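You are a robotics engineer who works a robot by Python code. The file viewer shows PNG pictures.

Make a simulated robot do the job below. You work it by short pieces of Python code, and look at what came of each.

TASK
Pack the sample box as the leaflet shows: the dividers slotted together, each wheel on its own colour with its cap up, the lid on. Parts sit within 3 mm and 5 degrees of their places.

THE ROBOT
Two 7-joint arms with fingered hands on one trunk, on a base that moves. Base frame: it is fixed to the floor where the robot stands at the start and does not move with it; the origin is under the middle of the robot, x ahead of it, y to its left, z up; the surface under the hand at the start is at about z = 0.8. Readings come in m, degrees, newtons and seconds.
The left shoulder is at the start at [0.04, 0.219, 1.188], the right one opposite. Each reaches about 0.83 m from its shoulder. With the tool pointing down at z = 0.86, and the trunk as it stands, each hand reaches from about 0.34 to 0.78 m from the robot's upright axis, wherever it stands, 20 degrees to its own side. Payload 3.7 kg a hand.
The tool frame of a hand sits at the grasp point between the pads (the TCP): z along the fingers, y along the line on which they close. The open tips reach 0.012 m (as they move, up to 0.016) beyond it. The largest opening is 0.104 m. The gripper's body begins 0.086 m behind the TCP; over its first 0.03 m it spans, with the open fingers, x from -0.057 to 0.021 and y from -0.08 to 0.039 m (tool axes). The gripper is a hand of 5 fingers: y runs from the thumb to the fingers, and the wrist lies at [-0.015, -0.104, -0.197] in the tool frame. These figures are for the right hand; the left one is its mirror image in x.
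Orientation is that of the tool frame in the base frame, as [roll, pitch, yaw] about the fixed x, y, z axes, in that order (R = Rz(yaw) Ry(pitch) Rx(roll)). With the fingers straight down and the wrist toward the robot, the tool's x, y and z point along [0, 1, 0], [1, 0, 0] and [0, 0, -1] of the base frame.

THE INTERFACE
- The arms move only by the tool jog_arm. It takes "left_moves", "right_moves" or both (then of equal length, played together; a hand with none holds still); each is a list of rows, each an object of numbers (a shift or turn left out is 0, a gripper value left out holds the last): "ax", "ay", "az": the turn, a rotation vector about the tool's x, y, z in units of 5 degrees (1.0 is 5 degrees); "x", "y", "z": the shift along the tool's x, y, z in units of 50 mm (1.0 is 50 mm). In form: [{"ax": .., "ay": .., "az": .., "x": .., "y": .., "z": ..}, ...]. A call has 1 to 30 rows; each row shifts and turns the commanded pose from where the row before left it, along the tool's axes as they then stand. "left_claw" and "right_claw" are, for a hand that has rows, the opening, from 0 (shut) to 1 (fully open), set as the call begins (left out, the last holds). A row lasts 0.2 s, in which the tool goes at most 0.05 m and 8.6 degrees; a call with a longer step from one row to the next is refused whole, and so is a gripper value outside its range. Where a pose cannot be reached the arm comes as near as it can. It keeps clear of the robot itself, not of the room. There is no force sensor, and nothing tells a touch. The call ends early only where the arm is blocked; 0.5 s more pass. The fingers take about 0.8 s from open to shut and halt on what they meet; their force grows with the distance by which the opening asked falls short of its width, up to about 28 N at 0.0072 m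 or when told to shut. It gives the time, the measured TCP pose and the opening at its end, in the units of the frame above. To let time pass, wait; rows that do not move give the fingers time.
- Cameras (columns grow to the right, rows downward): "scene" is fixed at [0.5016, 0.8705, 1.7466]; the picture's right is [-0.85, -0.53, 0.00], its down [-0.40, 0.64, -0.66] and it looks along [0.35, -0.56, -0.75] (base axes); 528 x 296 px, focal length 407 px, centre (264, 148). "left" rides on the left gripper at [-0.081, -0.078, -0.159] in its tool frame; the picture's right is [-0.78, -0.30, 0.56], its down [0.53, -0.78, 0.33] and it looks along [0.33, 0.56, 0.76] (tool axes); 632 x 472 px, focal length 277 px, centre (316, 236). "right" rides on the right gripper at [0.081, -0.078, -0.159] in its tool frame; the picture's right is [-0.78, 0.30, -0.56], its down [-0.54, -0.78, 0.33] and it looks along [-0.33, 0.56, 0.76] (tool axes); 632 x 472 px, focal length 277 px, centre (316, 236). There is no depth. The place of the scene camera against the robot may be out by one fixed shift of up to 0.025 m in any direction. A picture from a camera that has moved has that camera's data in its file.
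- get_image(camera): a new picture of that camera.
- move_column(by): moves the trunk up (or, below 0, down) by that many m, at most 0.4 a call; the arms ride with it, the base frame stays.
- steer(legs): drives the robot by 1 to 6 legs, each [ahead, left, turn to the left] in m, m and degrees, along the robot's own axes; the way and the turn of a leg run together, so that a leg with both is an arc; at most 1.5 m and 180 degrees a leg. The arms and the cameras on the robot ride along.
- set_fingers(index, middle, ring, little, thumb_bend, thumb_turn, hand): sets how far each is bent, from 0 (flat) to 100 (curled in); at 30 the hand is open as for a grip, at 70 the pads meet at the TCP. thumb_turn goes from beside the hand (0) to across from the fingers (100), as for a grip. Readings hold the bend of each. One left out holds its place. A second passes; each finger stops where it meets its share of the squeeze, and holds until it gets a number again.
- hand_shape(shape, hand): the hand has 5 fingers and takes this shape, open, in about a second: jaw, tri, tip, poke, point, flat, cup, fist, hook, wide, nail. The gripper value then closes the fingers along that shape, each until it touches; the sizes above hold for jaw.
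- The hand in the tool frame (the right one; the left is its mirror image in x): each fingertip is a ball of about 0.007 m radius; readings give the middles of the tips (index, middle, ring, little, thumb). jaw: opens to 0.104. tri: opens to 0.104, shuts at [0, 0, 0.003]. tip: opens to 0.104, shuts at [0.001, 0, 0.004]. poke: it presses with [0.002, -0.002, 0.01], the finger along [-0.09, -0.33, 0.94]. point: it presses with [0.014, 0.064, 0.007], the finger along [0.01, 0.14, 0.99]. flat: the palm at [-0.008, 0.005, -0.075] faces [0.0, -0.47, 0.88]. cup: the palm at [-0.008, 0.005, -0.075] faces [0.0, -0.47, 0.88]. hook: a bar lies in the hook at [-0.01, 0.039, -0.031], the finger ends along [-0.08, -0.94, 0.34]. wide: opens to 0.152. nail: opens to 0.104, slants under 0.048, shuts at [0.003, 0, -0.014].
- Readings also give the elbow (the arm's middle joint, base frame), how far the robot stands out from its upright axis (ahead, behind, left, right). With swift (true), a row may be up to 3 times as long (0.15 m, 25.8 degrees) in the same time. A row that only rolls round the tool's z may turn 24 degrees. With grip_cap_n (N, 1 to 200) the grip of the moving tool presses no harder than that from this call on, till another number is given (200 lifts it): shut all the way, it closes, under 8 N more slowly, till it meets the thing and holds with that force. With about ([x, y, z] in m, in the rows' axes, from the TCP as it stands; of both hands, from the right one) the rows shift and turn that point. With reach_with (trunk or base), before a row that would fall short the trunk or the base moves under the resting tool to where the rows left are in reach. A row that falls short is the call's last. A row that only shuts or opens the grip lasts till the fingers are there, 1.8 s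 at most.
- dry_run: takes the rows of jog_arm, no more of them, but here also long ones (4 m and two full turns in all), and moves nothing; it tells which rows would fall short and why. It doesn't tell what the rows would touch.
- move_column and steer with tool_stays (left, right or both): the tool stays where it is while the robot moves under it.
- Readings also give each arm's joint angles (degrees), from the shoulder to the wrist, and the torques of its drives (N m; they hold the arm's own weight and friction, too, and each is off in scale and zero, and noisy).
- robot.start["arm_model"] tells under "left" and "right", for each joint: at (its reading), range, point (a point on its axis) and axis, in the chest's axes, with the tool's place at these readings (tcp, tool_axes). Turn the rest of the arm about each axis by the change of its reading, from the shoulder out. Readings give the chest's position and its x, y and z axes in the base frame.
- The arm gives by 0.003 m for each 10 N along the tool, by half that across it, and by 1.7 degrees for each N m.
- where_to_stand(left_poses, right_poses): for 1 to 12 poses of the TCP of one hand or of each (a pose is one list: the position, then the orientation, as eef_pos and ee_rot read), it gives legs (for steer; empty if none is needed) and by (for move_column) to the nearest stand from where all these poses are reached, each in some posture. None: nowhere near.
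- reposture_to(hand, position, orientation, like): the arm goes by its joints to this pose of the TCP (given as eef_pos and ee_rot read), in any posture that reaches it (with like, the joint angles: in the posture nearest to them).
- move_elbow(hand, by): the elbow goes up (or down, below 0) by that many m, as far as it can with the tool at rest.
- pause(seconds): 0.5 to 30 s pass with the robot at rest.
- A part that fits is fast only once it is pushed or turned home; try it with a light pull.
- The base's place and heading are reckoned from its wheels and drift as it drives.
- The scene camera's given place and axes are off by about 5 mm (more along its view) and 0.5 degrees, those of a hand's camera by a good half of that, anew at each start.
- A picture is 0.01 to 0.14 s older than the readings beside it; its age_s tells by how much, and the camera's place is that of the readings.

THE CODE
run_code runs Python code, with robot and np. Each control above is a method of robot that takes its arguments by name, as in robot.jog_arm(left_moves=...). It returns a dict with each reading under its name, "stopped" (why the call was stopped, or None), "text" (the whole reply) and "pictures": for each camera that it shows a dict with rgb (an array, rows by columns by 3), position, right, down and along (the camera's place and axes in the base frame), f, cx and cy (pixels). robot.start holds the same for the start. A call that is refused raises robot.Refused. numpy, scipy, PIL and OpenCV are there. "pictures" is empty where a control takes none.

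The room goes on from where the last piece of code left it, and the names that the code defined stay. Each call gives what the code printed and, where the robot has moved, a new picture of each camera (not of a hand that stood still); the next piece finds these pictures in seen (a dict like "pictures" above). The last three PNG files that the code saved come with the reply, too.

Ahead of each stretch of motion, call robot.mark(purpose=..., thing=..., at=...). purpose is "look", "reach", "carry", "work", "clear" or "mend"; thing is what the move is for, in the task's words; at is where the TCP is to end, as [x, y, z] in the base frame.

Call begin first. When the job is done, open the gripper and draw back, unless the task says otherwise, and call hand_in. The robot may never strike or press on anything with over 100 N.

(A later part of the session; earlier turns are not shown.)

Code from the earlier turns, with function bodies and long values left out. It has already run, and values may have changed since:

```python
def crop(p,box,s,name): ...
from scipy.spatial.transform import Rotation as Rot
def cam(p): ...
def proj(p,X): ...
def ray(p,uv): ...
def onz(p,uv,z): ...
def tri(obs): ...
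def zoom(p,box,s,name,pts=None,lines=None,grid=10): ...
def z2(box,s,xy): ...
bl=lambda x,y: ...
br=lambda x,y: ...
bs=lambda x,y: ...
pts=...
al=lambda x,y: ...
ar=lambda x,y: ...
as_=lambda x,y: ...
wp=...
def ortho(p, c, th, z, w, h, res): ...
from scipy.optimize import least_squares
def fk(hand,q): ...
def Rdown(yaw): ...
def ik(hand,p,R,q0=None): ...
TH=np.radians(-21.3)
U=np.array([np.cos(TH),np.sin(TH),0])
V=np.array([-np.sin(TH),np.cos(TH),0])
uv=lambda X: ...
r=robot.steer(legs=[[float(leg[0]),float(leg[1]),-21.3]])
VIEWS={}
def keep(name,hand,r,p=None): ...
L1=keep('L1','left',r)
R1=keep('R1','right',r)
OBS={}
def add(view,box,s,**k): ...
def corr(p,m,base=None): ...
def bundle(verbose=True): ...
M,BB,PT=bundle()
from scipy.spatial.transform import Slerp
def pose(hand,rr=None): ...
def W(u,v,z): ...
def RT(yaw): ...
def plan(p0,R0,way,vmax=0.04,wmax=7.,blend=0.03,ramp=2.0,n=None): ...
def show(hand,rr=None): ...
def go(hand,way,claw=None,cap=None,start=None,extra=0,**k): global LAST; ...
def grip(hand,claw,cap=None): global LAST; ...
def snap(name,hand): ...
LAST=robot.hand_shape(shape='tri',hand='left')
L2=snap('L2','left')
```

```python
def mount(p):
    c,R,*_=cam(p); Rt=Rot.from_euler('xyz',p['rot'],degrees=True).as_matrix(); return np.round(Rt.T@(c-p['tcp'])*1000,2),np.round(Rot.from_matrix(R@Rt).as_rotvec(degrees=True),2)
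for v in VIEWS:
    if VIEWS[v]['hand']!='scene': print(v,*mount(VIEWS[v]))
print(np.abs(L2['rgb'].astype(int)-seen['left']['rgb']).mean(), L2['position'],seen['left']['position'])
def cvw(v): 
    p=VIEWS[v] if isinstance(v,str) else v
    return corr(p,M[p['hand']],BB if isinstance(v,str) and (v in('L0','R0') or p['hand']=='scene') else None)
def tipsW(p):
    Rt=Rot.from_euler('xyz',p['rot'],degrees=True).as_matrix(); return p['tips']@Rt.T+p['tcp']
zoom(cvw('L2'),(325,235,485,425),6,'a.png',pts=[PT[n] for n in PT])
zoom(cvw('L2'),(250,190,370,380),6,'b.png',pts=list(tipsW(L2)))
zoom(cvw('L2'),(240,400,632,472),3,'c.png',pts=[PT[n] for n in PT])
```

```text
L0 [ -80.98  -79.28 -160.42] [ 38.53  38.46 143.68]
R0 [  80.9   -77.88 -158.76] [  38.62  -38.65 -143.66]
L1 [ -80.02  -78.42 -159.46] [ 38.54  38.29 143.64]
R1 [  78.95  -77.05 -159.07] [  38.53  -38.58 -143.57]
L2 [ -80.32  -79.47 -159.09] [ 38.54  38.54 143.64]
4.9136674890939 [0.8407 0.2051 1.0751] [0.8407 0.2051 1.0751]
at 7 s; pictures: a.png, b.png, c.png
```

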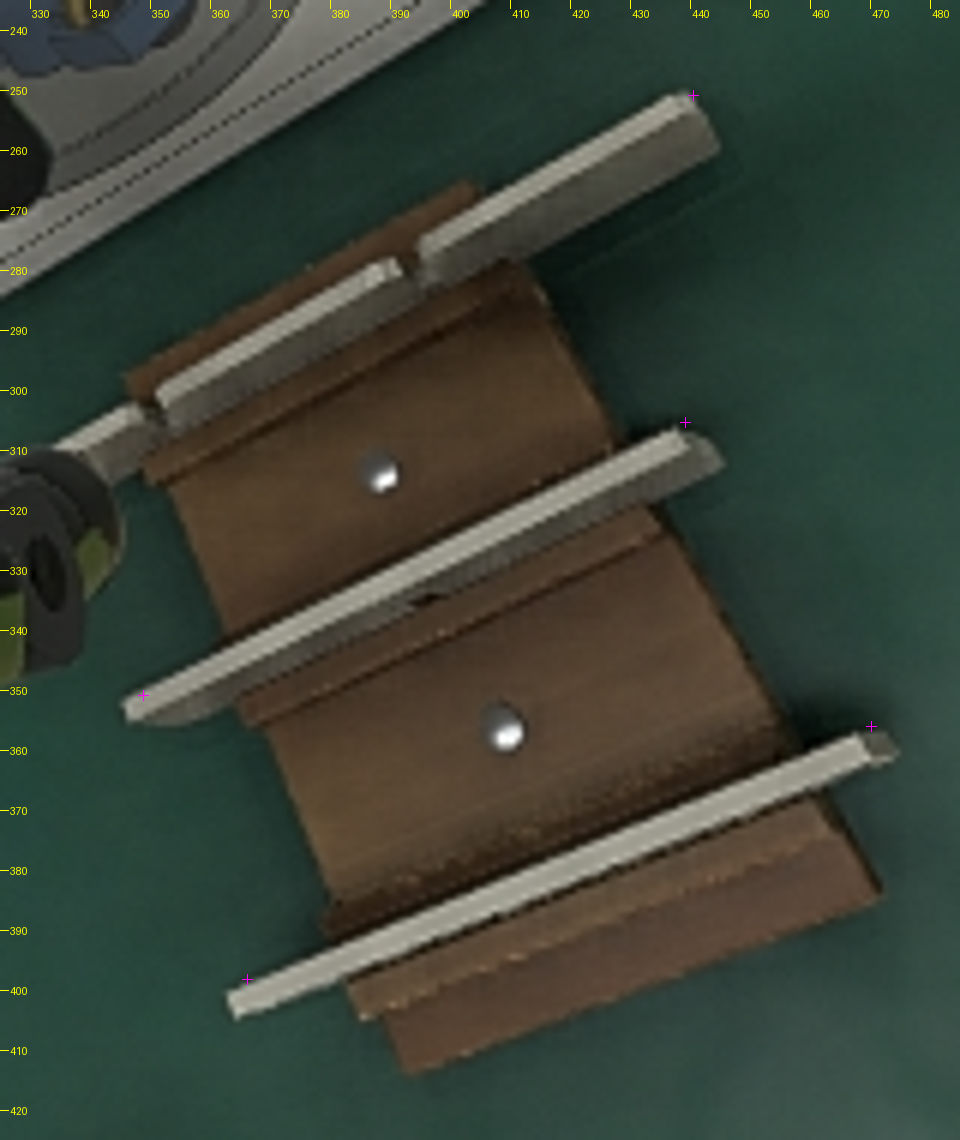

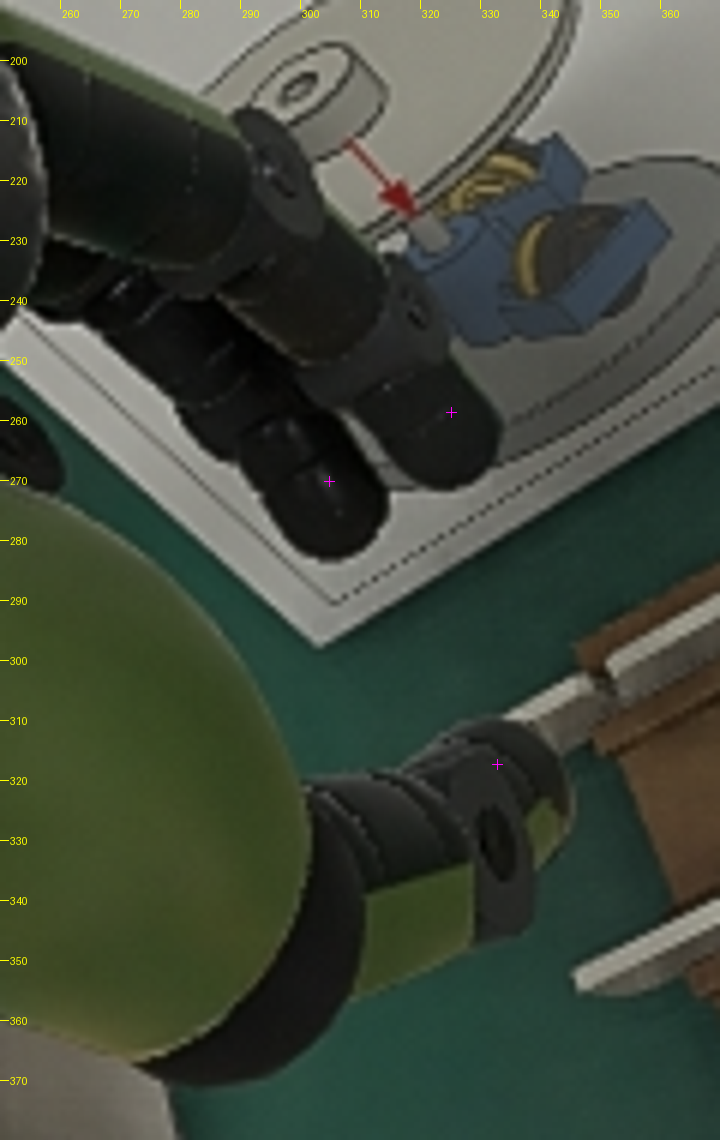

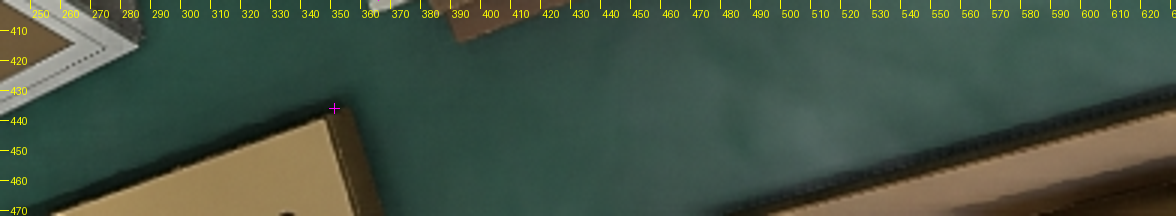

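```python
def snapavg(name,hand,n=4):
    ps=[robot.get_image(camera=hand) for _ in range(n)]
    p=dict(ps[-1]['pictures'][hand]); p['rgb']=np.clip(np.mean([q['pictures'][hand]['rgb'] for q in ps],0)+.5,0,255).astype(np.uint8)
    return keep(name,hand,ps[-1] if hand+'_eef_pos' in ps[-1] else LAST,p)
L2=snapavg('L2','left')
print(L2['tcp'],L2['position'])
zoom(L2,(285,240,355,345),11,'a.png',grid=5)
zoom(L2,(380,240,480,370),9,'b.png',grid=5)
zoom(L2,(335,290,420,445),8,'c.png',grid=5)
```

```text
[0.9429 0.2519 0.9156] [0.8407 0.2051 1.0751]
at 7 s; pictures: a.png, b.png, c.png
```

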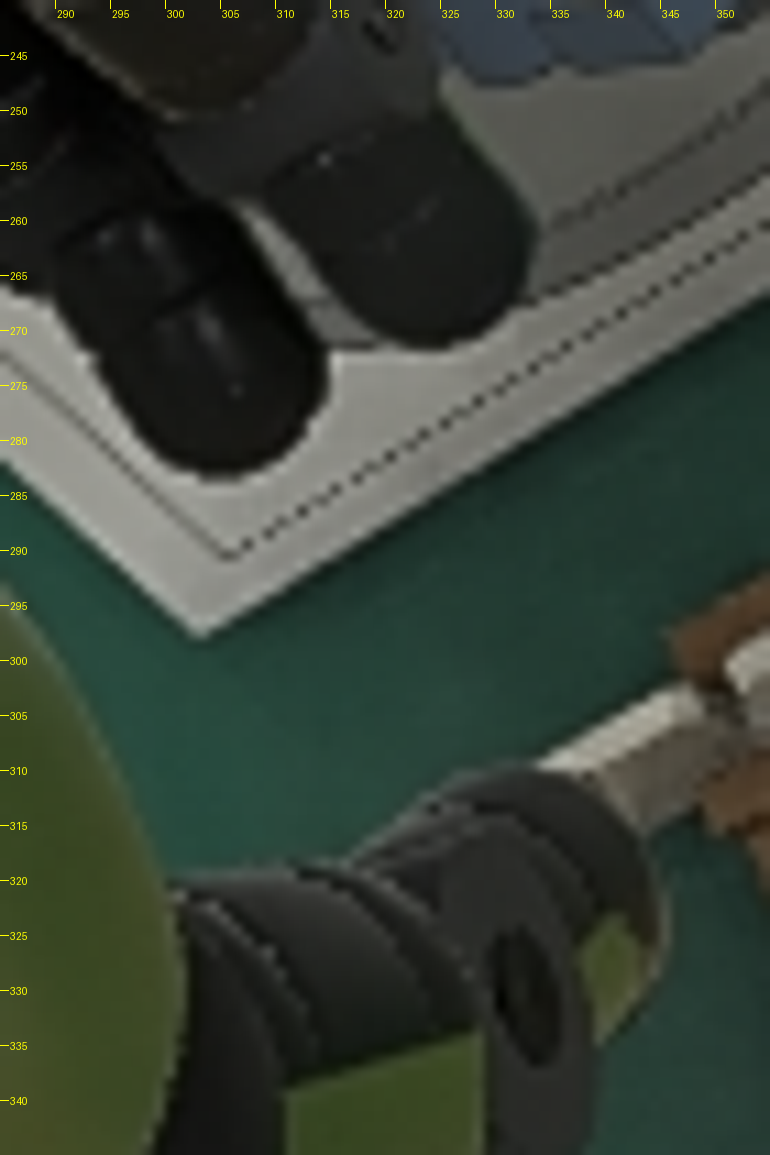

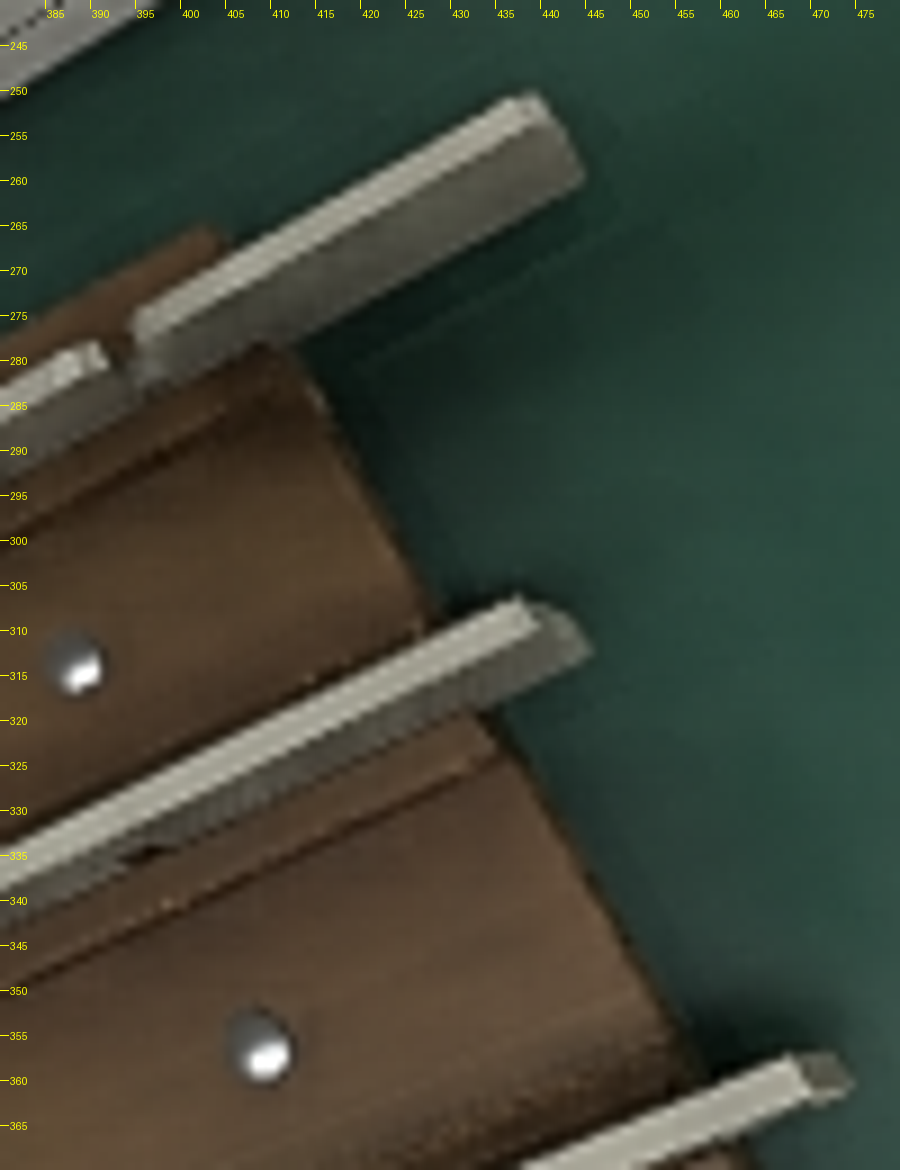

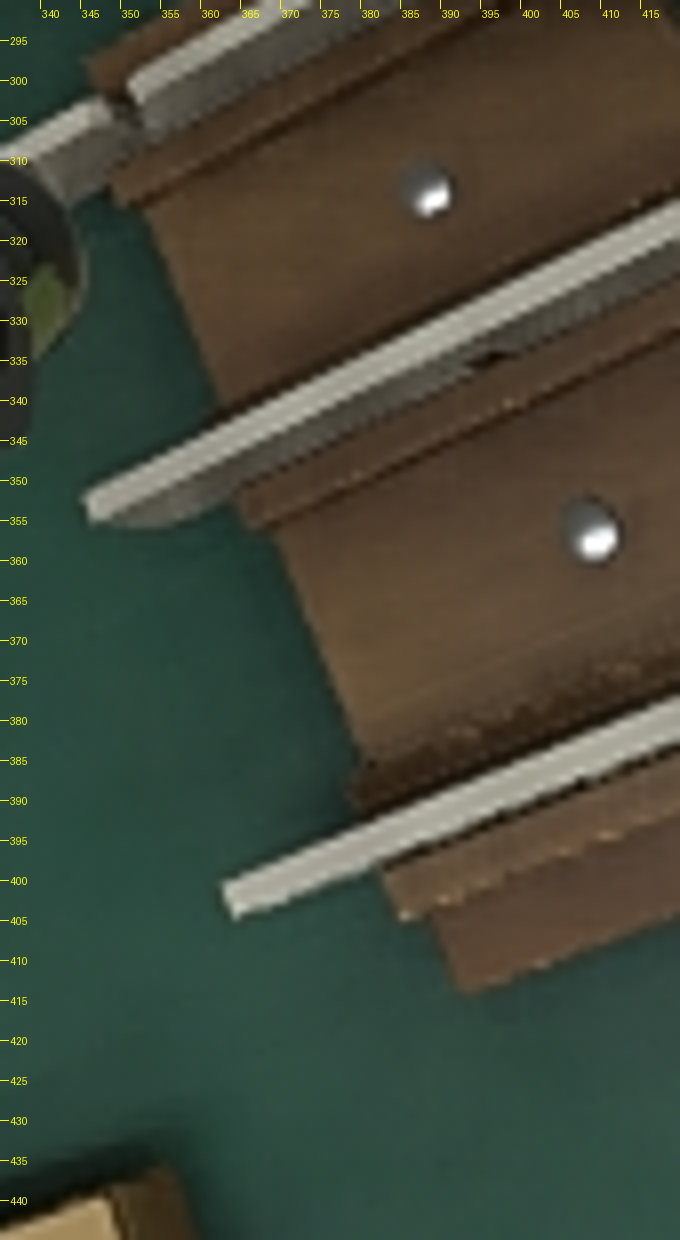

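```python
add('L2',(380,240),9,long_r=(540,103),s1_r=(530,607),s2_r=(802,1072),n_r=(118,339),rs1=(74,662),rs2=(260,1045))
add('L2',(335,290),8,s1_l=(88,508),s2_l=(229,901),n_l=(118,97),rack_fl=(468,995))
add('L2',(240,400),3,lid_c=(327,118))
add('L2',(285,240),11,leaf_bl=(230,558))
add('L2',(325,235),6,rack_fr=(884,897))
add('L1',(380,160),9,n_r=(584,285),n_l=(322,445),rs1=(547,506),rs2=(679,690),rack_fl=(607,980),rack_fr=(1031,750))
del OBS['leaf_bl']
TIPOBS=[('L2',0,z2((285,240),11,(430,243))),('L2',1,z2((285,240),11,(221,372)))]
def nominal(hand):
    ms=[mount(p) for p in VIEWS.values() if p['hand']==hand]
    t=np.array([-.081,-.078,-.159])*([1,1,1] if hand=='left' else [-1,1,1])
    Rm=Rot.from_rotvec([m[1] for m in ms],degrees=True).mean().as_matrix()
    return t,Rm
NOM={h:nominal(h) for h in('left','right')}
def toolpose(p):  # tool pose from the (uncorrected) camera pose
    c,R,*_=cam(p); t,Rm=NOM[p['hand']]; Rt=R.T@Rm; return c-Rt@t,Rt
def toolcam(hand,m=None):
    t,Rm=NOM[hand]; p=dict(position=t,right=Rm[0],down=Rm[1],along=Rm[2],f=277.3,cx=316.,cy=236.,hand=hand)
    return corr(p,M[hand] if m is None else m)
def bundle(verbose=True,sv=0.0002,sr=0.0005):
    names=[n for n,o in OBS.items() if len(o)>=2]
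    vs=[v for v in VIEWS if VIEWS[v]['hand']!='scene' and any(v in OBS[n] for n in names)]
    X0=np.array([tri([(VIEWS[v],q) for v,q in OBS[n].items()])[0] for n in names]); K=21+6*len(vs)
    def unpack(x): return dict(left=x[0:6],right=x[6:12],scene=x[12:18]),x[18:21],dict(zip(vs,x[21:K].reshape(-1,6))),x[K:].reshape(-1,3)
    def cv(v,M,b,D):
        p=VIEWS[v]; return corr(p,M[p['hand']]+D.get(v,0),b if v in('L0','R0') or p['hand']=='scene' else None)
    def f(x):
        M,b,D,X=unpack(x); C={v:cam(cv(v,M,b,D)) for v in vs+['S0']}; res=[]
        for n,Xi in zip(names,X):
            for v,q in OBS[n].items():
                c,R,ff,cx,cy=C[v]; t=R@(Xi-c); res+=[(cx+ff*t[0]/t[2]-q[0])/0.35,(cy+ff*t[1]/t[2]-q[1])/0.35]
        for v,i,q in TIPOBS:
            h=VIEWS[v]['hand']; res+=list((proj(toolcam(h,M[h]),VIEWS[v]['tips'][i])-q)/0.6)
        pr=np.r_[x[0:3]/.002,x[3:6]/.004,x[6:9]/.002,x[9:12]/.004,x[12:15]/.015,x[15:18]/.008,x[18:20]/.01,x[20]/.02,(x[21:K].reshape(-1,6)/np.array([sv]*3+[sr]*3)).ravel()]
        return np.r_[res,pr]
    s=least_squares(f,np.r_[np.zeros(K),X0.ravel()],loss='soft_l1',f_scale=2,x_scale=0.001)
    M,b,D,X=unpack(s.x); sd=np.sqrt(np.diag(np.linalg.inv(s.jac.T@s.jac)))
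    if verbose:
        for k in M: print(k,np.round(M[k][:3]*1000,1),np.round(np.degrees(M[k][3:]),2))
        print('base',np.round(b[:2]*1000,1),np.degrees(b[2]),'rms',np.sqrt(np.mean(s.fun[:-K]**2))*.35,'cost',s.cost)
        for v in D: print(v,np.round(D[v][:3]*1000,2),np.round(np.degrees(D[v][3:]),2))
        for v,i,q in TIPOBS: h=VIEWS[v]['hand']; print('tip',v,i,np.round(proj(toolcam(h,M[h]),VIEWS[v]['tips'][i])-q,1))
        for i,n in enumerate(names): print(n,uv(X[i]),np.round(sd[K+3*i:K+3+3*i]*1000,1),{v:np.round(proj(cv(v,M,b,D),X[i])-q,1).tolist() for v,q in OBS[n].items()})
    return M,b,dict(zip(names,X))
M,BB,PT=bundle()
print(uv(toolpose(L2)[0]),uv(L2['tcp']),uv(toolpose(L1)[0]),uv(L1['tcp']))
```

```text
left [ 1.6 -2.4  2.2] [ 0.02  0.46 -0.04]
right [-0.3 -0.9 -6.1] [ 0.31 -0.04  0.3 ]
scene [  8.2  -0.3 -23.6] [0.3  0.11 0.08]
base [-4.3  5.6] 0.6152549947974653 rms 0.19728903931347505 cost 45.3823881402197
L0 [-0.04  0.16  0.04] [ 0.03  0.01 -0.01]
R0 [ 0.12 -0.    0.1 ] [ 0.01 -0.04 -0.  ]
L1 [ 0.01 -0.23 -0.02] [-0.04 -0.    0.01]
R1 [-0.12 -0.01 -0.14] [-0.01  0.04  0.01]
L2 [0.05 0.04 0.01] [ 0.01 -0.    0.01]
tip L2 0 [0.6 0.1]
tip L2 1 [-0.8 -0.1]
screw_blue [0.651  0.4245 0.8099] [1.2 0.9 2.3] {'L0': [-0.1, 0.1], 'R0': [0.1, -0.5], 'L1': [0.2, 0.7], 'R1': [0.5, -0.1]}
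screw_yel [0.5376 0.4228 0.8108] [1.5 1.1 2.9] {'L0': [0.0, 0.1], 'S0': [-0.1, -0.2]}
screw_green [0.537  0.5836 0.8091] [1.2 1.  2.3] {'L0': [0.1, -0.1], 'S0': [-0.1, -0.1], 'L1': [-0.0, 0.1]}
rim_blue [0.6451 0.4303 0.8313] [1.2 0.8 2.3] {'L0': [0.1, -0.3], 'R0': [-0.2, 0.2], 'S0': [0.1, 0.2], 'R1': [-0.1, -0.2]}
rim_red [0.6431 0.5785 0.8305] [1.3 0.9 2.3] {'L0': [-0.2, 0.2], 'S0': [-0.4, 0.0], 'L1': [0.2, -0.1]}
rim_green [0.5433 0.5763 0.831 ] [1.2 1.  2.2] {'L0': [-0.3, 0.3], 'S0': [0.3, 0.1], 'L1': [0.0, -0.3]}
rim_yel [0.545  0.4295 0.831 ] [1.5 1.1 2.8] {'L0': [0.0, 0.0], 'S0': [-0.0, -0.1]}
white [0.6187 0.5037 0.8057] [1.2 0.9 2.2] {'L0': [-0.2, -0.0], 'R0': [-0.1, 0.2], 'S0': [0.2, -0.0], 'L1': [-0.0, -0.1]}
long_r [0.8009 0.5009 0.8299] [1.3 0.6 2.2] {'L0': [0.3, 0.1], 'R0': [0.2, 0.5], 'S0': [0.0, -0.3], 'L1': [0.0, -0.6], 'R1': [-0.8, 0.0], 'L2': [-0.2, 0.1]}
long_l [0.7986 0.6414 0.8301] [1.7 0.9 2.5] {'L0': [-0.4, 0.4], 'S0': [-0.2, 0.2], 'L1': [0.2, -0.4]}
s1_r [0.7608 0.5251 0.8306] [1.3 0.7 2.2] {'L0': [0.5, -0.3], 'R0': [0.1, 0.3], 'S0': [-0.1, -0.0], 'L1': [0.2, -0.2], 'R1': [-0.5, 0.1], 'L2': [-0.3, -0.0]}
s1_l [0.7592 0.6167 0.831 ] [1.3 0.8 2. ] {'L0': [-0.0, -0.2], 'S0': [-0.1, -0.2], 'L1': [-0.1, 0.2], 'L2': [0.1, 0.0]}
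s2_r [0.7204 0.5246 0.8303] [1.2 0.7 2.1] {'L0': [-0.1, 0.3], 'R0': [0.2, -0.3], 'S0': [-0.1, 0.1], 'L1': [0.1, 0.1], 'L2': [0.1, -0.1]}
s2_l [0.719  0.6162 0.8309] [1.2 0.8 2. ] {'L0': [-0.2, 0.2], 'S0': [-0.0, -0.3], 'L1': [0.1, 0.1], 'L2': [-0.0, -0.1]}
lid_c [0.6981 0.648  0.8175] [1.3 0.9 1.9] {'L0': [0.2, -0.2], 'S0': [-0.1, 0.2], 'L1': [-0.1, -0.1], 'L2': [-0.0, 0.1]}
w_purple [0.7796 0.2051 0.8165] [1.6 1.2 2.7] {'L0': [0.0, 0.1], 'R0': [-0.0, -0.1], 'S0': [-0.0, 0.1], 'R1': [0.1, 0.0]}
w_white [0.7282 0.2007 0.818 ] [1.5 1.2 2.7] {'L0': [-0.1, 0.1], 'R0': [0.1, -0.1], 'S0': [-0.0, 0.2], 'R1': [0.2, 0.2]}
w_yellow [0.7921 0.158  0.8166] [1.6 1.4 2.9] {'L0': [0.0, 0.1], 'R0': [0.1, -0.2], 'S0': [0.0, 0.1], 'R1': [0.0, 0.1]}
w_red [0.7446 0.1546 0.8172] [1.6 1.3 2.8] {'L0': [0.1, 0.1], 'R0': [-0.0, -0.1], 'S0': [-0.1, -0.1], 'R1': [0.0, 0.0]}
w_green [0.7887 0.1054 0.8171] [1.7 1.7 3.2] {'R0': [0.2, -0.0], 'S0': [0.1, 0.0], 'R1': [-0.2, 0.0]}
w_blue [0.7395 0.106  0.8161] [1.7 1.6 3.1] {'R0': [-0.0, -0.0], 'S0': [0.1, 0.1], 'R1': [0.0, -0.1]}
screw_red [0.6493 0.5848 0.8095] [1.3 1.  3.2] {'L1': [-0.1, -0.0], 'S0': [0.3, 0.1]}
lid_d [0.5899 0.6468 0.8181] [1.3 1.  2.7] {'L1': [-0.1, -0.0], 'S0': [0.2, 0.1]}
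lid_b [0.6957 0.8049 0.8194] [1.7 1.3 2.6] {'L1': [-0.0, -0.0], 'S0': [0.0, 0.0]}
hub [0.7144 0.3281 0.8301] [1.4 0.9 2.5] {'R1': [-0.1, -0.0], 'R0': [0.0, 0.1], 'S0': [0.0, -0.1]}
n_r [0.8016 0.5474 0.8272] [1.5 0.7 2.7] {'L2': [0.0, 0.0], 'L1': [-0.0, -0.0]}
rs1 [0.7798 0.5714 0.8082] [1.5 0.8 2.6] {'L2': [0.2, 0.1], 'L1': [-0.3, -0.2]}
rs2 [0.7398 0.5711 0.8069] [1.3 0.8 2.4] {'L2': [0.1, 0.0], 'L1': [-0.2, -0.1]}
n_l [0.8005 0.5957 0.8291] [1.5 0.8 2.4] {'L2': [-0.1, -0.0], 'L1': [0.1, 0.1]}
rack_fl [0.7038 0.6051 0.8063] [1.2 0.9 2.2] {'L2': [0.3, 0.1], 'L1': [-0.7, -0.2]}
rack_fr [0.705  0.5354 0.8055] [1.2 0.8 2.4] {'L2': [-0.1, -0.0], 'L1': [0.2, 0.0]}
[0.7858 0.5778 0.9158] [0.787  0.5772 0.9156] [0.6473 0.6723 1.0733] [0.648  0.6713 1.0729]
at 7 s; pictures: none, as the robot has not moved
```

```python
CUR={'left':toolpose(L2)}
def showc(p):
    t,R=toolpose(p); print('  cam-derived',uv(t),'yaw',round(np.degrees(np.arctan2(R[1,1],R[0,1])-TH),2),'zaxis',uv(R[:,2]))
def mv(hand,way,name,n=3,**k):
    go(hand,way,start=CUR[hand],**k); p=snapavg(name,hand,n); CUR[hand]=toolpose(p); showc(p); return p
L3=mv('left',[(W(0.7995,0.5713,0.853),RT(0.95))],'L3',claw=0.16,vmax=0.03)
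zoom(cvw('L3'),(285,230,505,450),5,'a.png',pts=[PT[n] for n in PT]+list(tipsW(L3)))
```

```text
left t 8.3 uvz [0.798  0.5702 0.8526] yaw 0.9 zaxis [-0.0018  0.0017 -1.    ] gap 0.0169 stopped None chest [0.2736, 0.3122, 1.1866]
  tips [[-0.008, 0.0158, 0.0039], [0.0088, 0.0156, 0.0043], [0.0251, -0.0071, -0.0536], [0.0356, -0.008, -0.0614], [-0.0003, -0.0156, 0.003]] bend [63.0, 64.0, 95.0, 96.0, 64.0, 100.0]
  q [65.1, 26.2, -70.2, 65.7, 42.0, -59.0, 43.2] tau [20.14, 0.96, 4.28, 2.37, -0.64, 0.48, 0.03]
  cam-derived [0.7978 0.5702 0.8539] yaw 0.81 zaxis [-0.0015  0.0025 -1.    ]
at 8 s; pictures: scene, left, a.png
```

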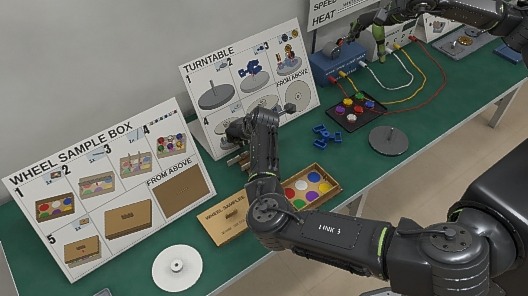

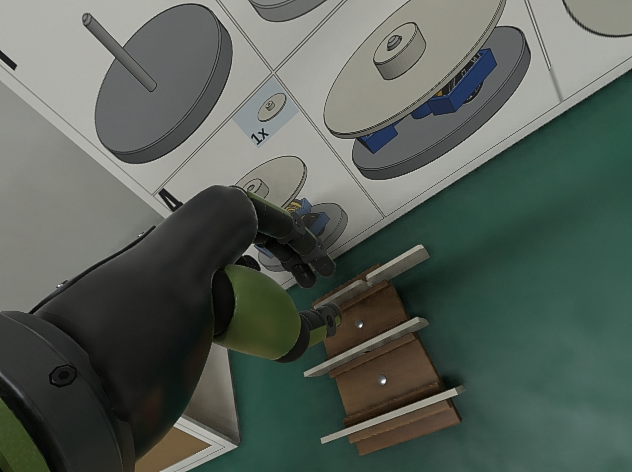

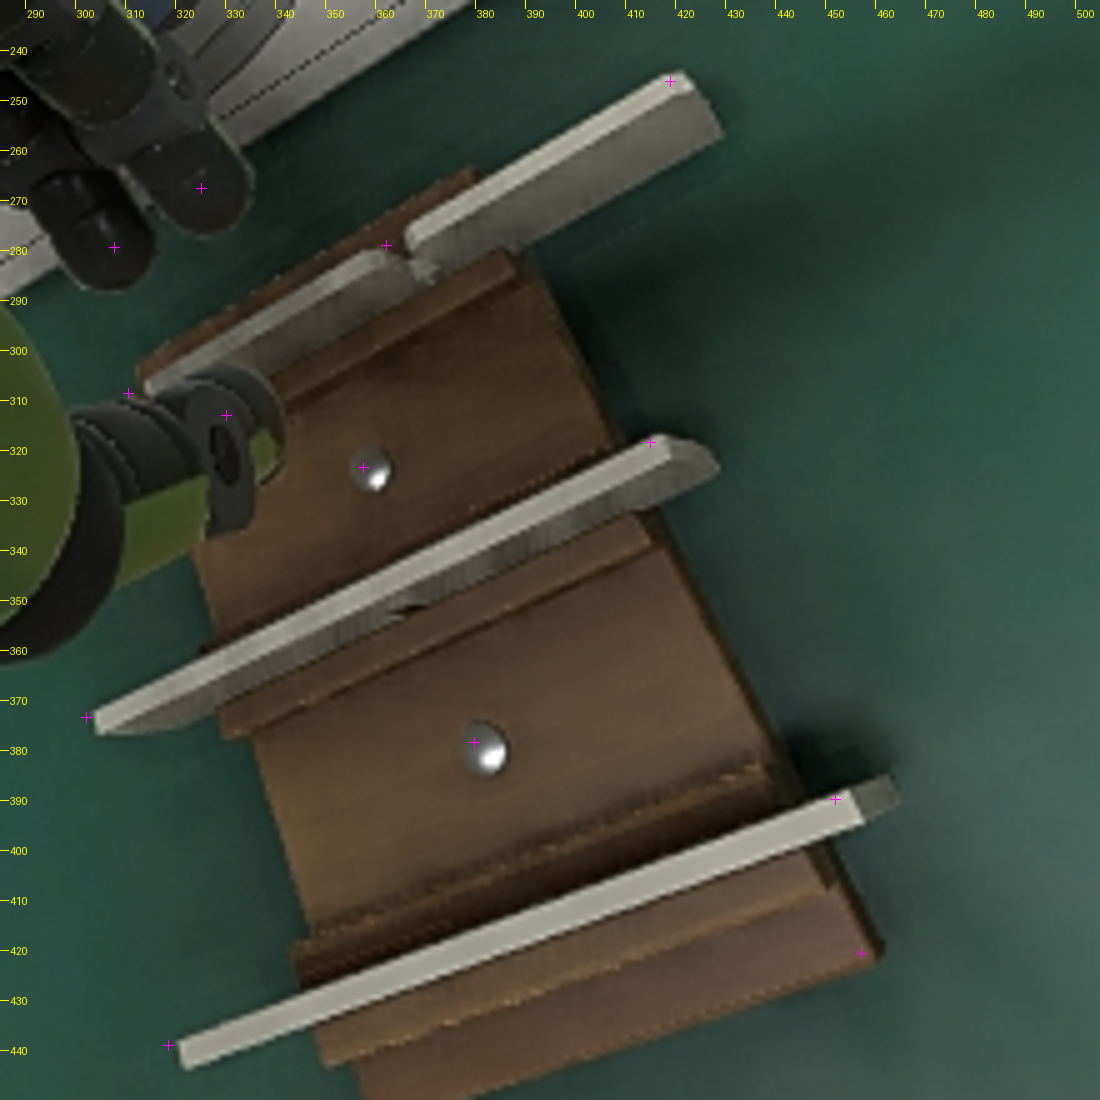

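```python
add('L3',(285,230),5,long_r=(686,78),s1_r=(667,445),s2_r=(857,806),s1_l=(96,723),s2_l=(182,1055),rs1=(370,468),rs2=(483,747),rack_fr=(880,962))
TIPOBS+=[('L3',0,z2((285,230),5,(203,187))),('L3',1,z2((285,230),5,(108,243)))]
for k in('n_r','n_l'): OBS.pop(k)
M,BB,PT=bundle(False); 
M,BB,PT=bundle(sv=0.0006,sr=0.001)
```

```text
left [ 0.7 -1.7  3.1] [-0.12  0.24 -0.07]
right [-0.  -0.2 -5.8] [0.25 0.02 0.31]
scene [  9.8   1.7 -19.5] [0.17 0.1  0.02]
base [-3.3  6.3] 0.6047725308842707 rms 0.19646114737174897 cost 45.06227221994985
L0 [-0.09  0.31  0.22] [ 0.04  0.03 -0.01]
R0 [0.25 0.08 0.15] [ 0.03 -0.03  0.  ]
L1 [ 0.22 -0.66 -0.06] [-0.07 -0.01 -0.01]
R1 [-0.26 -0.1  -0.48] [-0.02  0.04  0.01]
L2 [ 0.69  0.04 -0.48] [ 0.02 -0.02  0.03]
L3 [-0.61  0.12  0.61] [-0.    0.01 -0.02]
tip L2 0 [ 0.9 -0.1]
tip L2 1 [-0.7 -0.2]
tip L3 0 [-0.8 -0.1]
tip L3 1 [0.5 0.5]
screw_blue [0.6506 0.4242 0.8111] [1.3 0.9 2.5] {'L0': [0.1, -0.0], 'R0': [-0.1, -0.5], 'L1': [0.1, 0.7], 'R1': [0.5, -0.2]}
screw_yel [0.5377 0.4232 0.8121] [1.6 1.2 3.1] {'L0': [0.0, 0.1], 'S0': [-0.1, -0.2]}
screw_green [0.5375 0.5832 0.8099] [1.3 1.1 2.5] {'L0': [0.1, -0.1], 'S0': [-0.1, -0.1], 'L1': [-0.0, 0.1]}
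rim_blue [0.6448 0.4301 0.8321] [1.3 0.9 2.5] {'L0': [0.3, -0.4], 'R0': [-0.3, 0.2], 'S0': [0.2, 0.2], 'R1': [-0.1, -0.4]}
rim_red [0.6432 0.5779 0.8312] [1.3 0.9 2.5] {'L0': [-0.2, 0.1], 'S0': [-0.5, 0.1], 'L1': [0.2, -0.1]}
rim_green [0.5437 0.576  0.8318] [1.3 1.  2.5] {'L0': [-0.3, 0.3], 'S0': [0.2, 0.1], 'L1': [0.0, -0.3]}
rim_yel [0.5449 0.4299 0.8322] [1.6 1.1 2.9] {'L0': [0.0, 0.0], 'S0': [-0.0, -0.0]}
white [0.6186 0.5033 0.8067] [1.3 0.9 2.4] {'L0': [-0.1, -0.1], 'R0': [-0.1, 0.1], 'S0': [0.2, -0.0], 'L1': [-0.1, -0.1]}
long_r [0.7999 0.5002 0.8314] [1.5 0.7 2.4] {'L0': [0.2, 0.0], 'R0': [0.2, 0.5], 'S0': [0.1, -0.3], 'L1': [-0.0, -0.4], 'R1': [-0.6, 0.1], 'L2': [-0.0, -0.1], 'L3': [-0.1, 0.1]}
long_l [0.7984 0.6401 0.8307] [1.9 0.9 2.6] {'L0': [-0.3, 0.3], 'S0': [-0.2, 0.2], 'L1': [0.2, -0.4]}
s1_r [0.76   0.5244 0.832 ] [1.4 0.7 2.3] {'L0': [0.5, -0.4], 'R0': [0.0, 0.2], 'S0': [0.0, -0.0], 'L1': [0.2, 0.0], 'R1': [-0.3, 0.1], 'L2': [-0.1, -0.0], 'L3': [-0.1, -0.0]}
s1_l [0.7588 0.6155 0.8318] [1.4 0.8 2.2] {'L0': [-0.0, -0.2], 'S0': [-0.0, -0.2], 'L1': [0.0, 0.4], 'L2': [0.1, 0.1], 'L3': [-0.1, -0.1]}
s2_r [0.7199 0.5241 0.8315] [1.3 0.7 2.3] {'L0': [-0.2, 0.2], 'R0': [0.2, -0.3], 'S0': [-0.1, 0.1], 'L1': [-0.0, 0.2], 'L2': [0.3, -0.1], 'L3': [-0.1, -0.0]}
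s2_l [0.7188 0.6151 0.8316] [1.3 0.9 2.2] {'L0': [-0.1, 0.2], 'S0': [0.0, -0.3], 'L1': [0.3, 0.3], 'L2': [0.1, 0.0], 'L3': [-0.2, -0.2]}
lid_c [0.6982 0.6469 0.8181] [1.4 1.  2.2] {'L0': [0.3, -0.2], 'S0': [-0.1, 0.2], 'L1': [0.0, 0.0], 'L2': [-0.1, 0.1]}
w_purple [0.7791 0.2055 0.8175] [1.8 1.5 2.9] {'L0': [-0.0, 0.0], 'R0': [-0.0, -0.1], 'S0': [-0.1, 0.1], 'R1': [0.2, 0.1]}
w_white [0.7279 0.2011 0.8188] [1.7 1.4 2.9] {'L0': [-0.1, 0.0], 'R0': [0.1, -0.1], 'S0': [-0.1, 0.2], 'R1': [0.2, 0.2]}
w_yellow [0.7915 0.1584 0.8177] [1.9 1.7 3.1] {'L0': [-0.1, 0.1], 'R0': [0.1, -0.1], 'S0': [-0.0, 0.1], 'R1': [0.1, 0.2]}
w_red [0.7443 0.155  0.8181] [1.8 1.6 3. ] {'L0': [0.0, 0.0], 'R0': [-0.1, -0.0], 'S0': [-0.2, -0.1], 'R1': [0.1, 0.0]}
w_green [0.7882 0.1061 0.8182] [2.  2.  3.4] {'R0': [0.2, -0.0], 'S0': [0.1, -0.0], 'R1': [-0.2, 0.0]}
w_blue [0.7392 0.1066 0.8171] [1.9 1.9 3.3] {'R0': [-0.0, -0.0], 'S0': [0.1, 0.1], 'R1': [0.0, -0.0]}
screw_red [0.6495 0.5841 0.8103] [1.4 1.  3.3] {'L1': [-0.1, -0.0], 'S0': [0.3, 0.1]}
lid_d [0.5904 0.6461 0.8188] [1.4 1.1 2.9] {'L1': [-0.0, -0.0], 'S0': [0.1, 0.0]}
lid_b [0.6963 0.8032 0.8198] [1.8 1.4 2.9] {'L1': [0.0, 0.0], 'S0': [-0.0, -0.0]}
hub [0.714  0.3281 0.8311] [1.5 1.  2.7] {'R1': [-0.0, -0.1], 'R0': [-0.0, 0.1], 'S0': [0.0, -0.1]}
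rs1 [0.779  0.5702 0.8107] [1.5 0.8 2.6] {'L2': [-0.1, -0.0], 'L1': [-0.3, -0.3], 'L3': [0.3, 0.2]}
rs2 [0.7394 0.5701 0.8092] [1.4 0.8 2.5] {'L2': [-0.2, 0.0], 'L1': [-0.3, -0.2], 'L3': [0.3, 0.1]}
rack_fl [0.7037 0.604  0.8074] [1.4 0.9 2.5] {'L2': [0.3, 0.1], 'L1': [-0.6, -0.2]}
rack_fr [0.7047 0.5348 0.8073] [1.3 0.8 2.4] {'L2': [-0.1, 0.0], 'L1': [0.1, -0.0], 'L3': [0.1, -0.0]}
at 8 s; pictures: none, as the robot has not moved
```

```python
def mv(hand,way,name,n=3,**k):
    go(hand,way,start=CUR[hand],**k)
    Rr_=CUR[hand][1]
    for w in way: Rr_=Rr_ if w[1] is None else w[1]
    CUR[hand]=(np.array(way[-1][0],float),Rr_)
    if name is None: return
    p=snapavg(name,hand,n); p['cmd']=CUR[hand]; t,R=toolpose(p)
    print('  cmd',uv(CUR[hand][0]),'cam-cmd',uv(t-CUR[hand][0])*1000,'read-cmd',uv(p['tcp']-CUR[hand][0])*1000,'rot cam-cmd',np.round(uv(Rot.from_matrix(R@Rr_.T).as_rotvec(degrees=True)),2)); return p
CUR['left']=(W(0.7982,0.5709,0.8537),RT(0.85))
mv('left',[(W(0.7992,0.5701,0.8272),RT(0.75))],None,vmax=0.015)
grip('left',0.0,cap=15)
L4=snapavg('L4','left'); showc(L4)
zoom(cvw('L4'),(270,210,450,390),6,'a.png',pts=[PT[n] for n in PT]+list(tipsW(L4)))
```

```text
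left t 9.4 uvz [0.7997 0.5704 0.8249] yaw 0.9 zaxis [-0.0018  0.0017 -1.    ] gap 0.0169 stopped None chest [0.2735, 0.3122, 1.1866]
  tips [[-0.008, 0.0158, 0.0039], [0.0088, 0.0156, 0.0043], [0.0251, -0.0071, -0.0536], [0.0356, -0.008, -0.0614], [-0.0003, -0.0156, 0.003]] bend [63.0, 64.0, 95.0, 96.0, 64.0, 100.0]
  q [63.1, 24.7, -70.5, 62.2, 40.6, -55.7, 43.0] tau [20.24, 0.5, 4.14, 1.99, -0.59, 0.73, 0.02]
left t 10.5 uvz [0.801  0.5703 0.8259] yaw 0.9 zaxis [-0.      0.0017 -1.    ] gap 0.0 stopped None chest [0.2736, 0.3122, 1.1866]
  tips [[-0.0097, 0.0069, 0.0047], [0.0078, 0.0066, 0.0027], [0.025, -0.007, -0.0567], [0.0359, -0.0082, -0.0643], [0.0002, -0.0057, 0.002]] bend [68.0, 70.0, 96.0, 97.0, 71.0, 100.0]
  q [63.1, 24.7, -70.5, 62.2, 40.5, -55.6, 43.1] tau [19.24, 0.42, 3.61, 1.98, -0.04, 0.18, -0.06]
  cam-derived [0.7996 0.5705 0.8276] yaw 0.78 zaxis [ 3.e-04  7.e-04 -1.e+00]
at 10 s; pictures: scene, left, a.png
```

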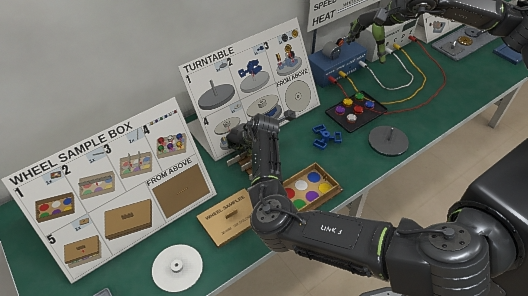

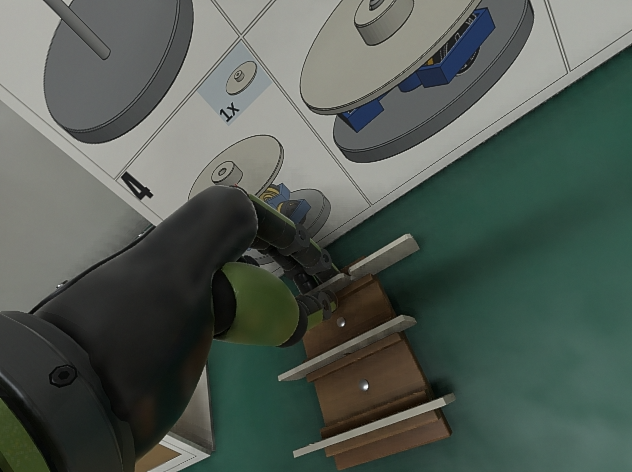

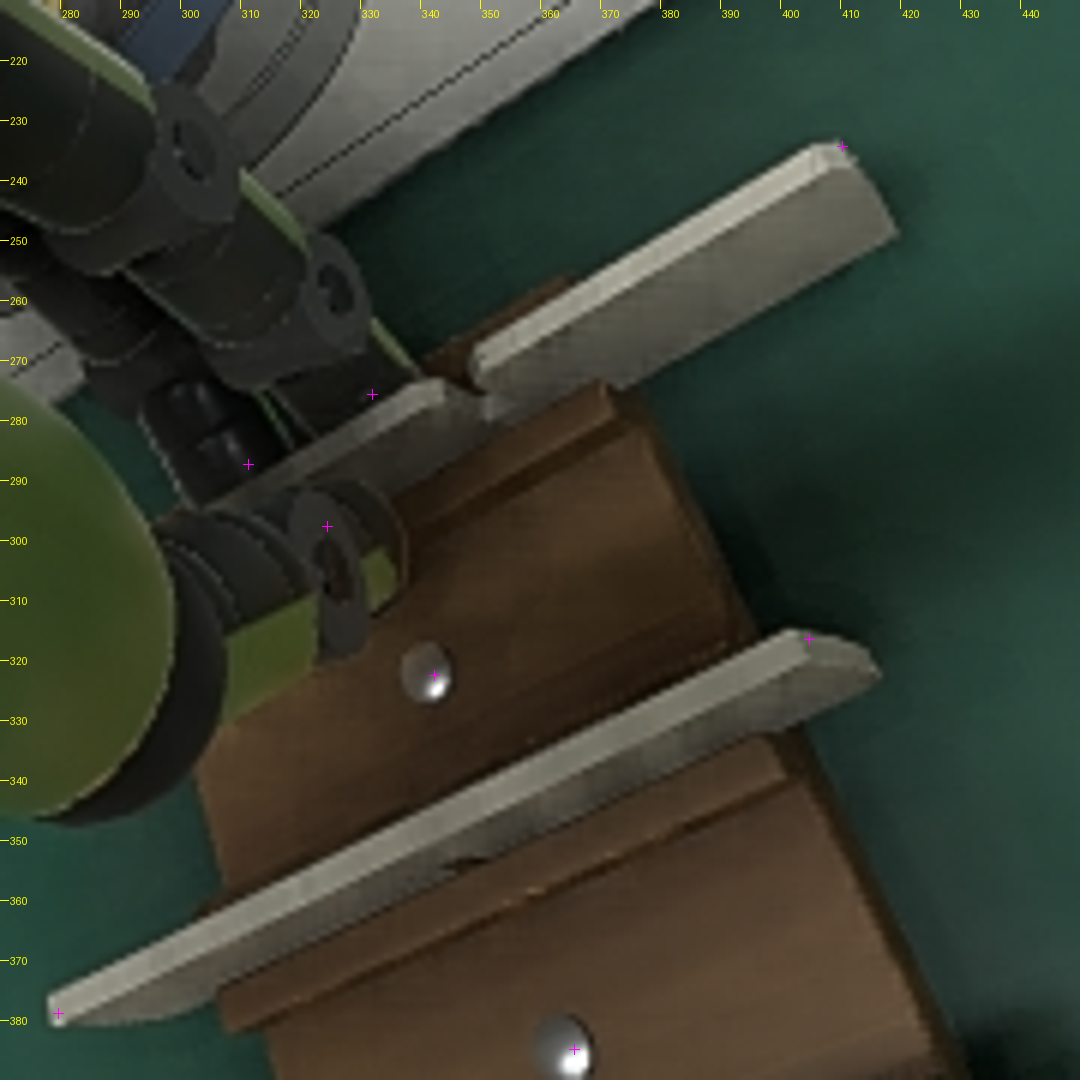

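```python
add('L4',(270,210),6,s1_r=(806,637),s1_l=(52,1012),rs1=(427,672),rs2=(563,1052))
robot.mark(purpose='carry',thing='long divider',at=W(0.5942,0.5035,0.827).tolist())
L5=mv('left',[(W(0.7992,0.5701,0.876),None,0.02),(W(0.62,0.512,0.876),RT(0.65)),(W(0.5942,0.5035,0.864),RT(0.65),0.025)],'L5',blend=0.02)
zoom(cvw('L5'),(270,190,510,430),5,'a.png',pts=[PT[n] for n in PT]+list(tipsW(L5)))
```

```text
left t 13.3 uvz [0.5932 0.5047 0.8625] yaw 0.3 zaxis [ 0.0017  0.0018 -1.    ] gap 0.0 stopped None chest [0.2713, 0.3133, 1.1879]
  tips [[-0.007, 0.0055, 0.0041], [0.0097, 0.0065, 0.0032], [0.0249, -0.0052, -0.0653], [0.0366, -0.0062, -0.0697], [0.0002, -0.0057, 0.002]] bend [70.0, 70.0, 100.0, 100.0, 71.0, 100.0]
  q [55.1, 38.3, -75.4, 117.9, 26.6, -84.8, 74.3] tau [14.26, 1.3, 4.51, 2.43, -0.82, 0.25, -0.07]
  cmd [0.5942 0.5035 0.864 ] cam-cmd [-0.1  1.9 -0.9] read-cmd [-1.   1.2 -1.5] rot cam-cmd [ 0.17 -0.19 -0.33]
at 13 s; pictures: scene, left, a.png
```

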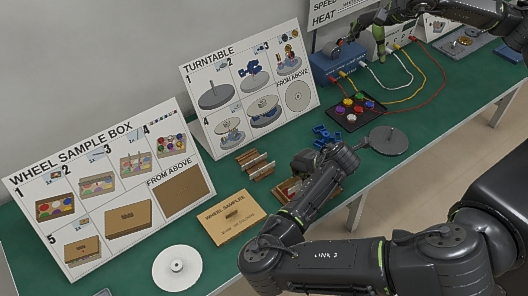

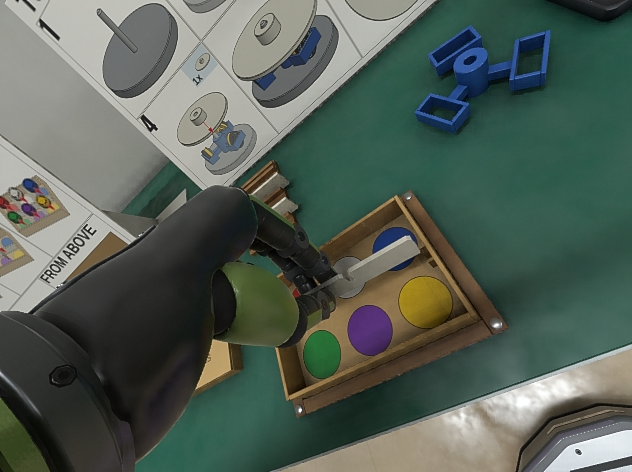

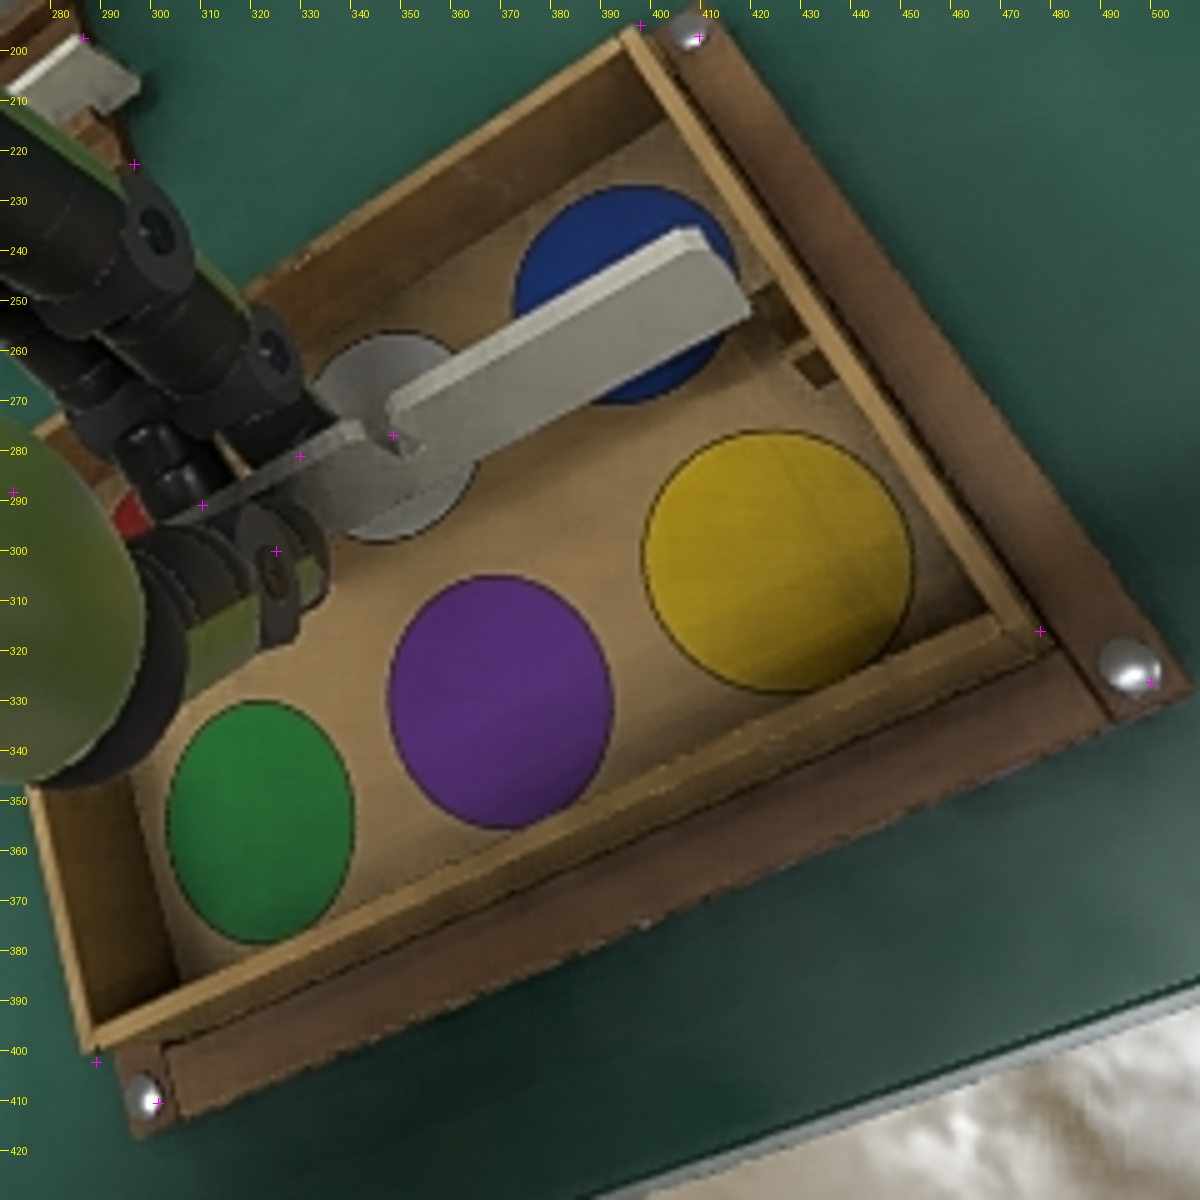

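```python
L5b=snapavg('L5b','left',8); L5['rgb']=L5b['rgb']; del VIEWS['L5b']
def gam(p,g=0.6):
    q=dict(p); q['rgb']=(255*(p['rgb']/255.)**g).astype(np.uint8); return q
zoom(gam(L5),(390,225,450,280),18,'a.png',grid=5)
zoom(gam(L5),(290,255,370,320),14,'b.png',grid=5)
zoom(gam(VIEWS['L0']),(325,195,350,222),30,'c.png',grid=5)
```

```text
at 13 s; pictures: a.png, b.png, c.png
```

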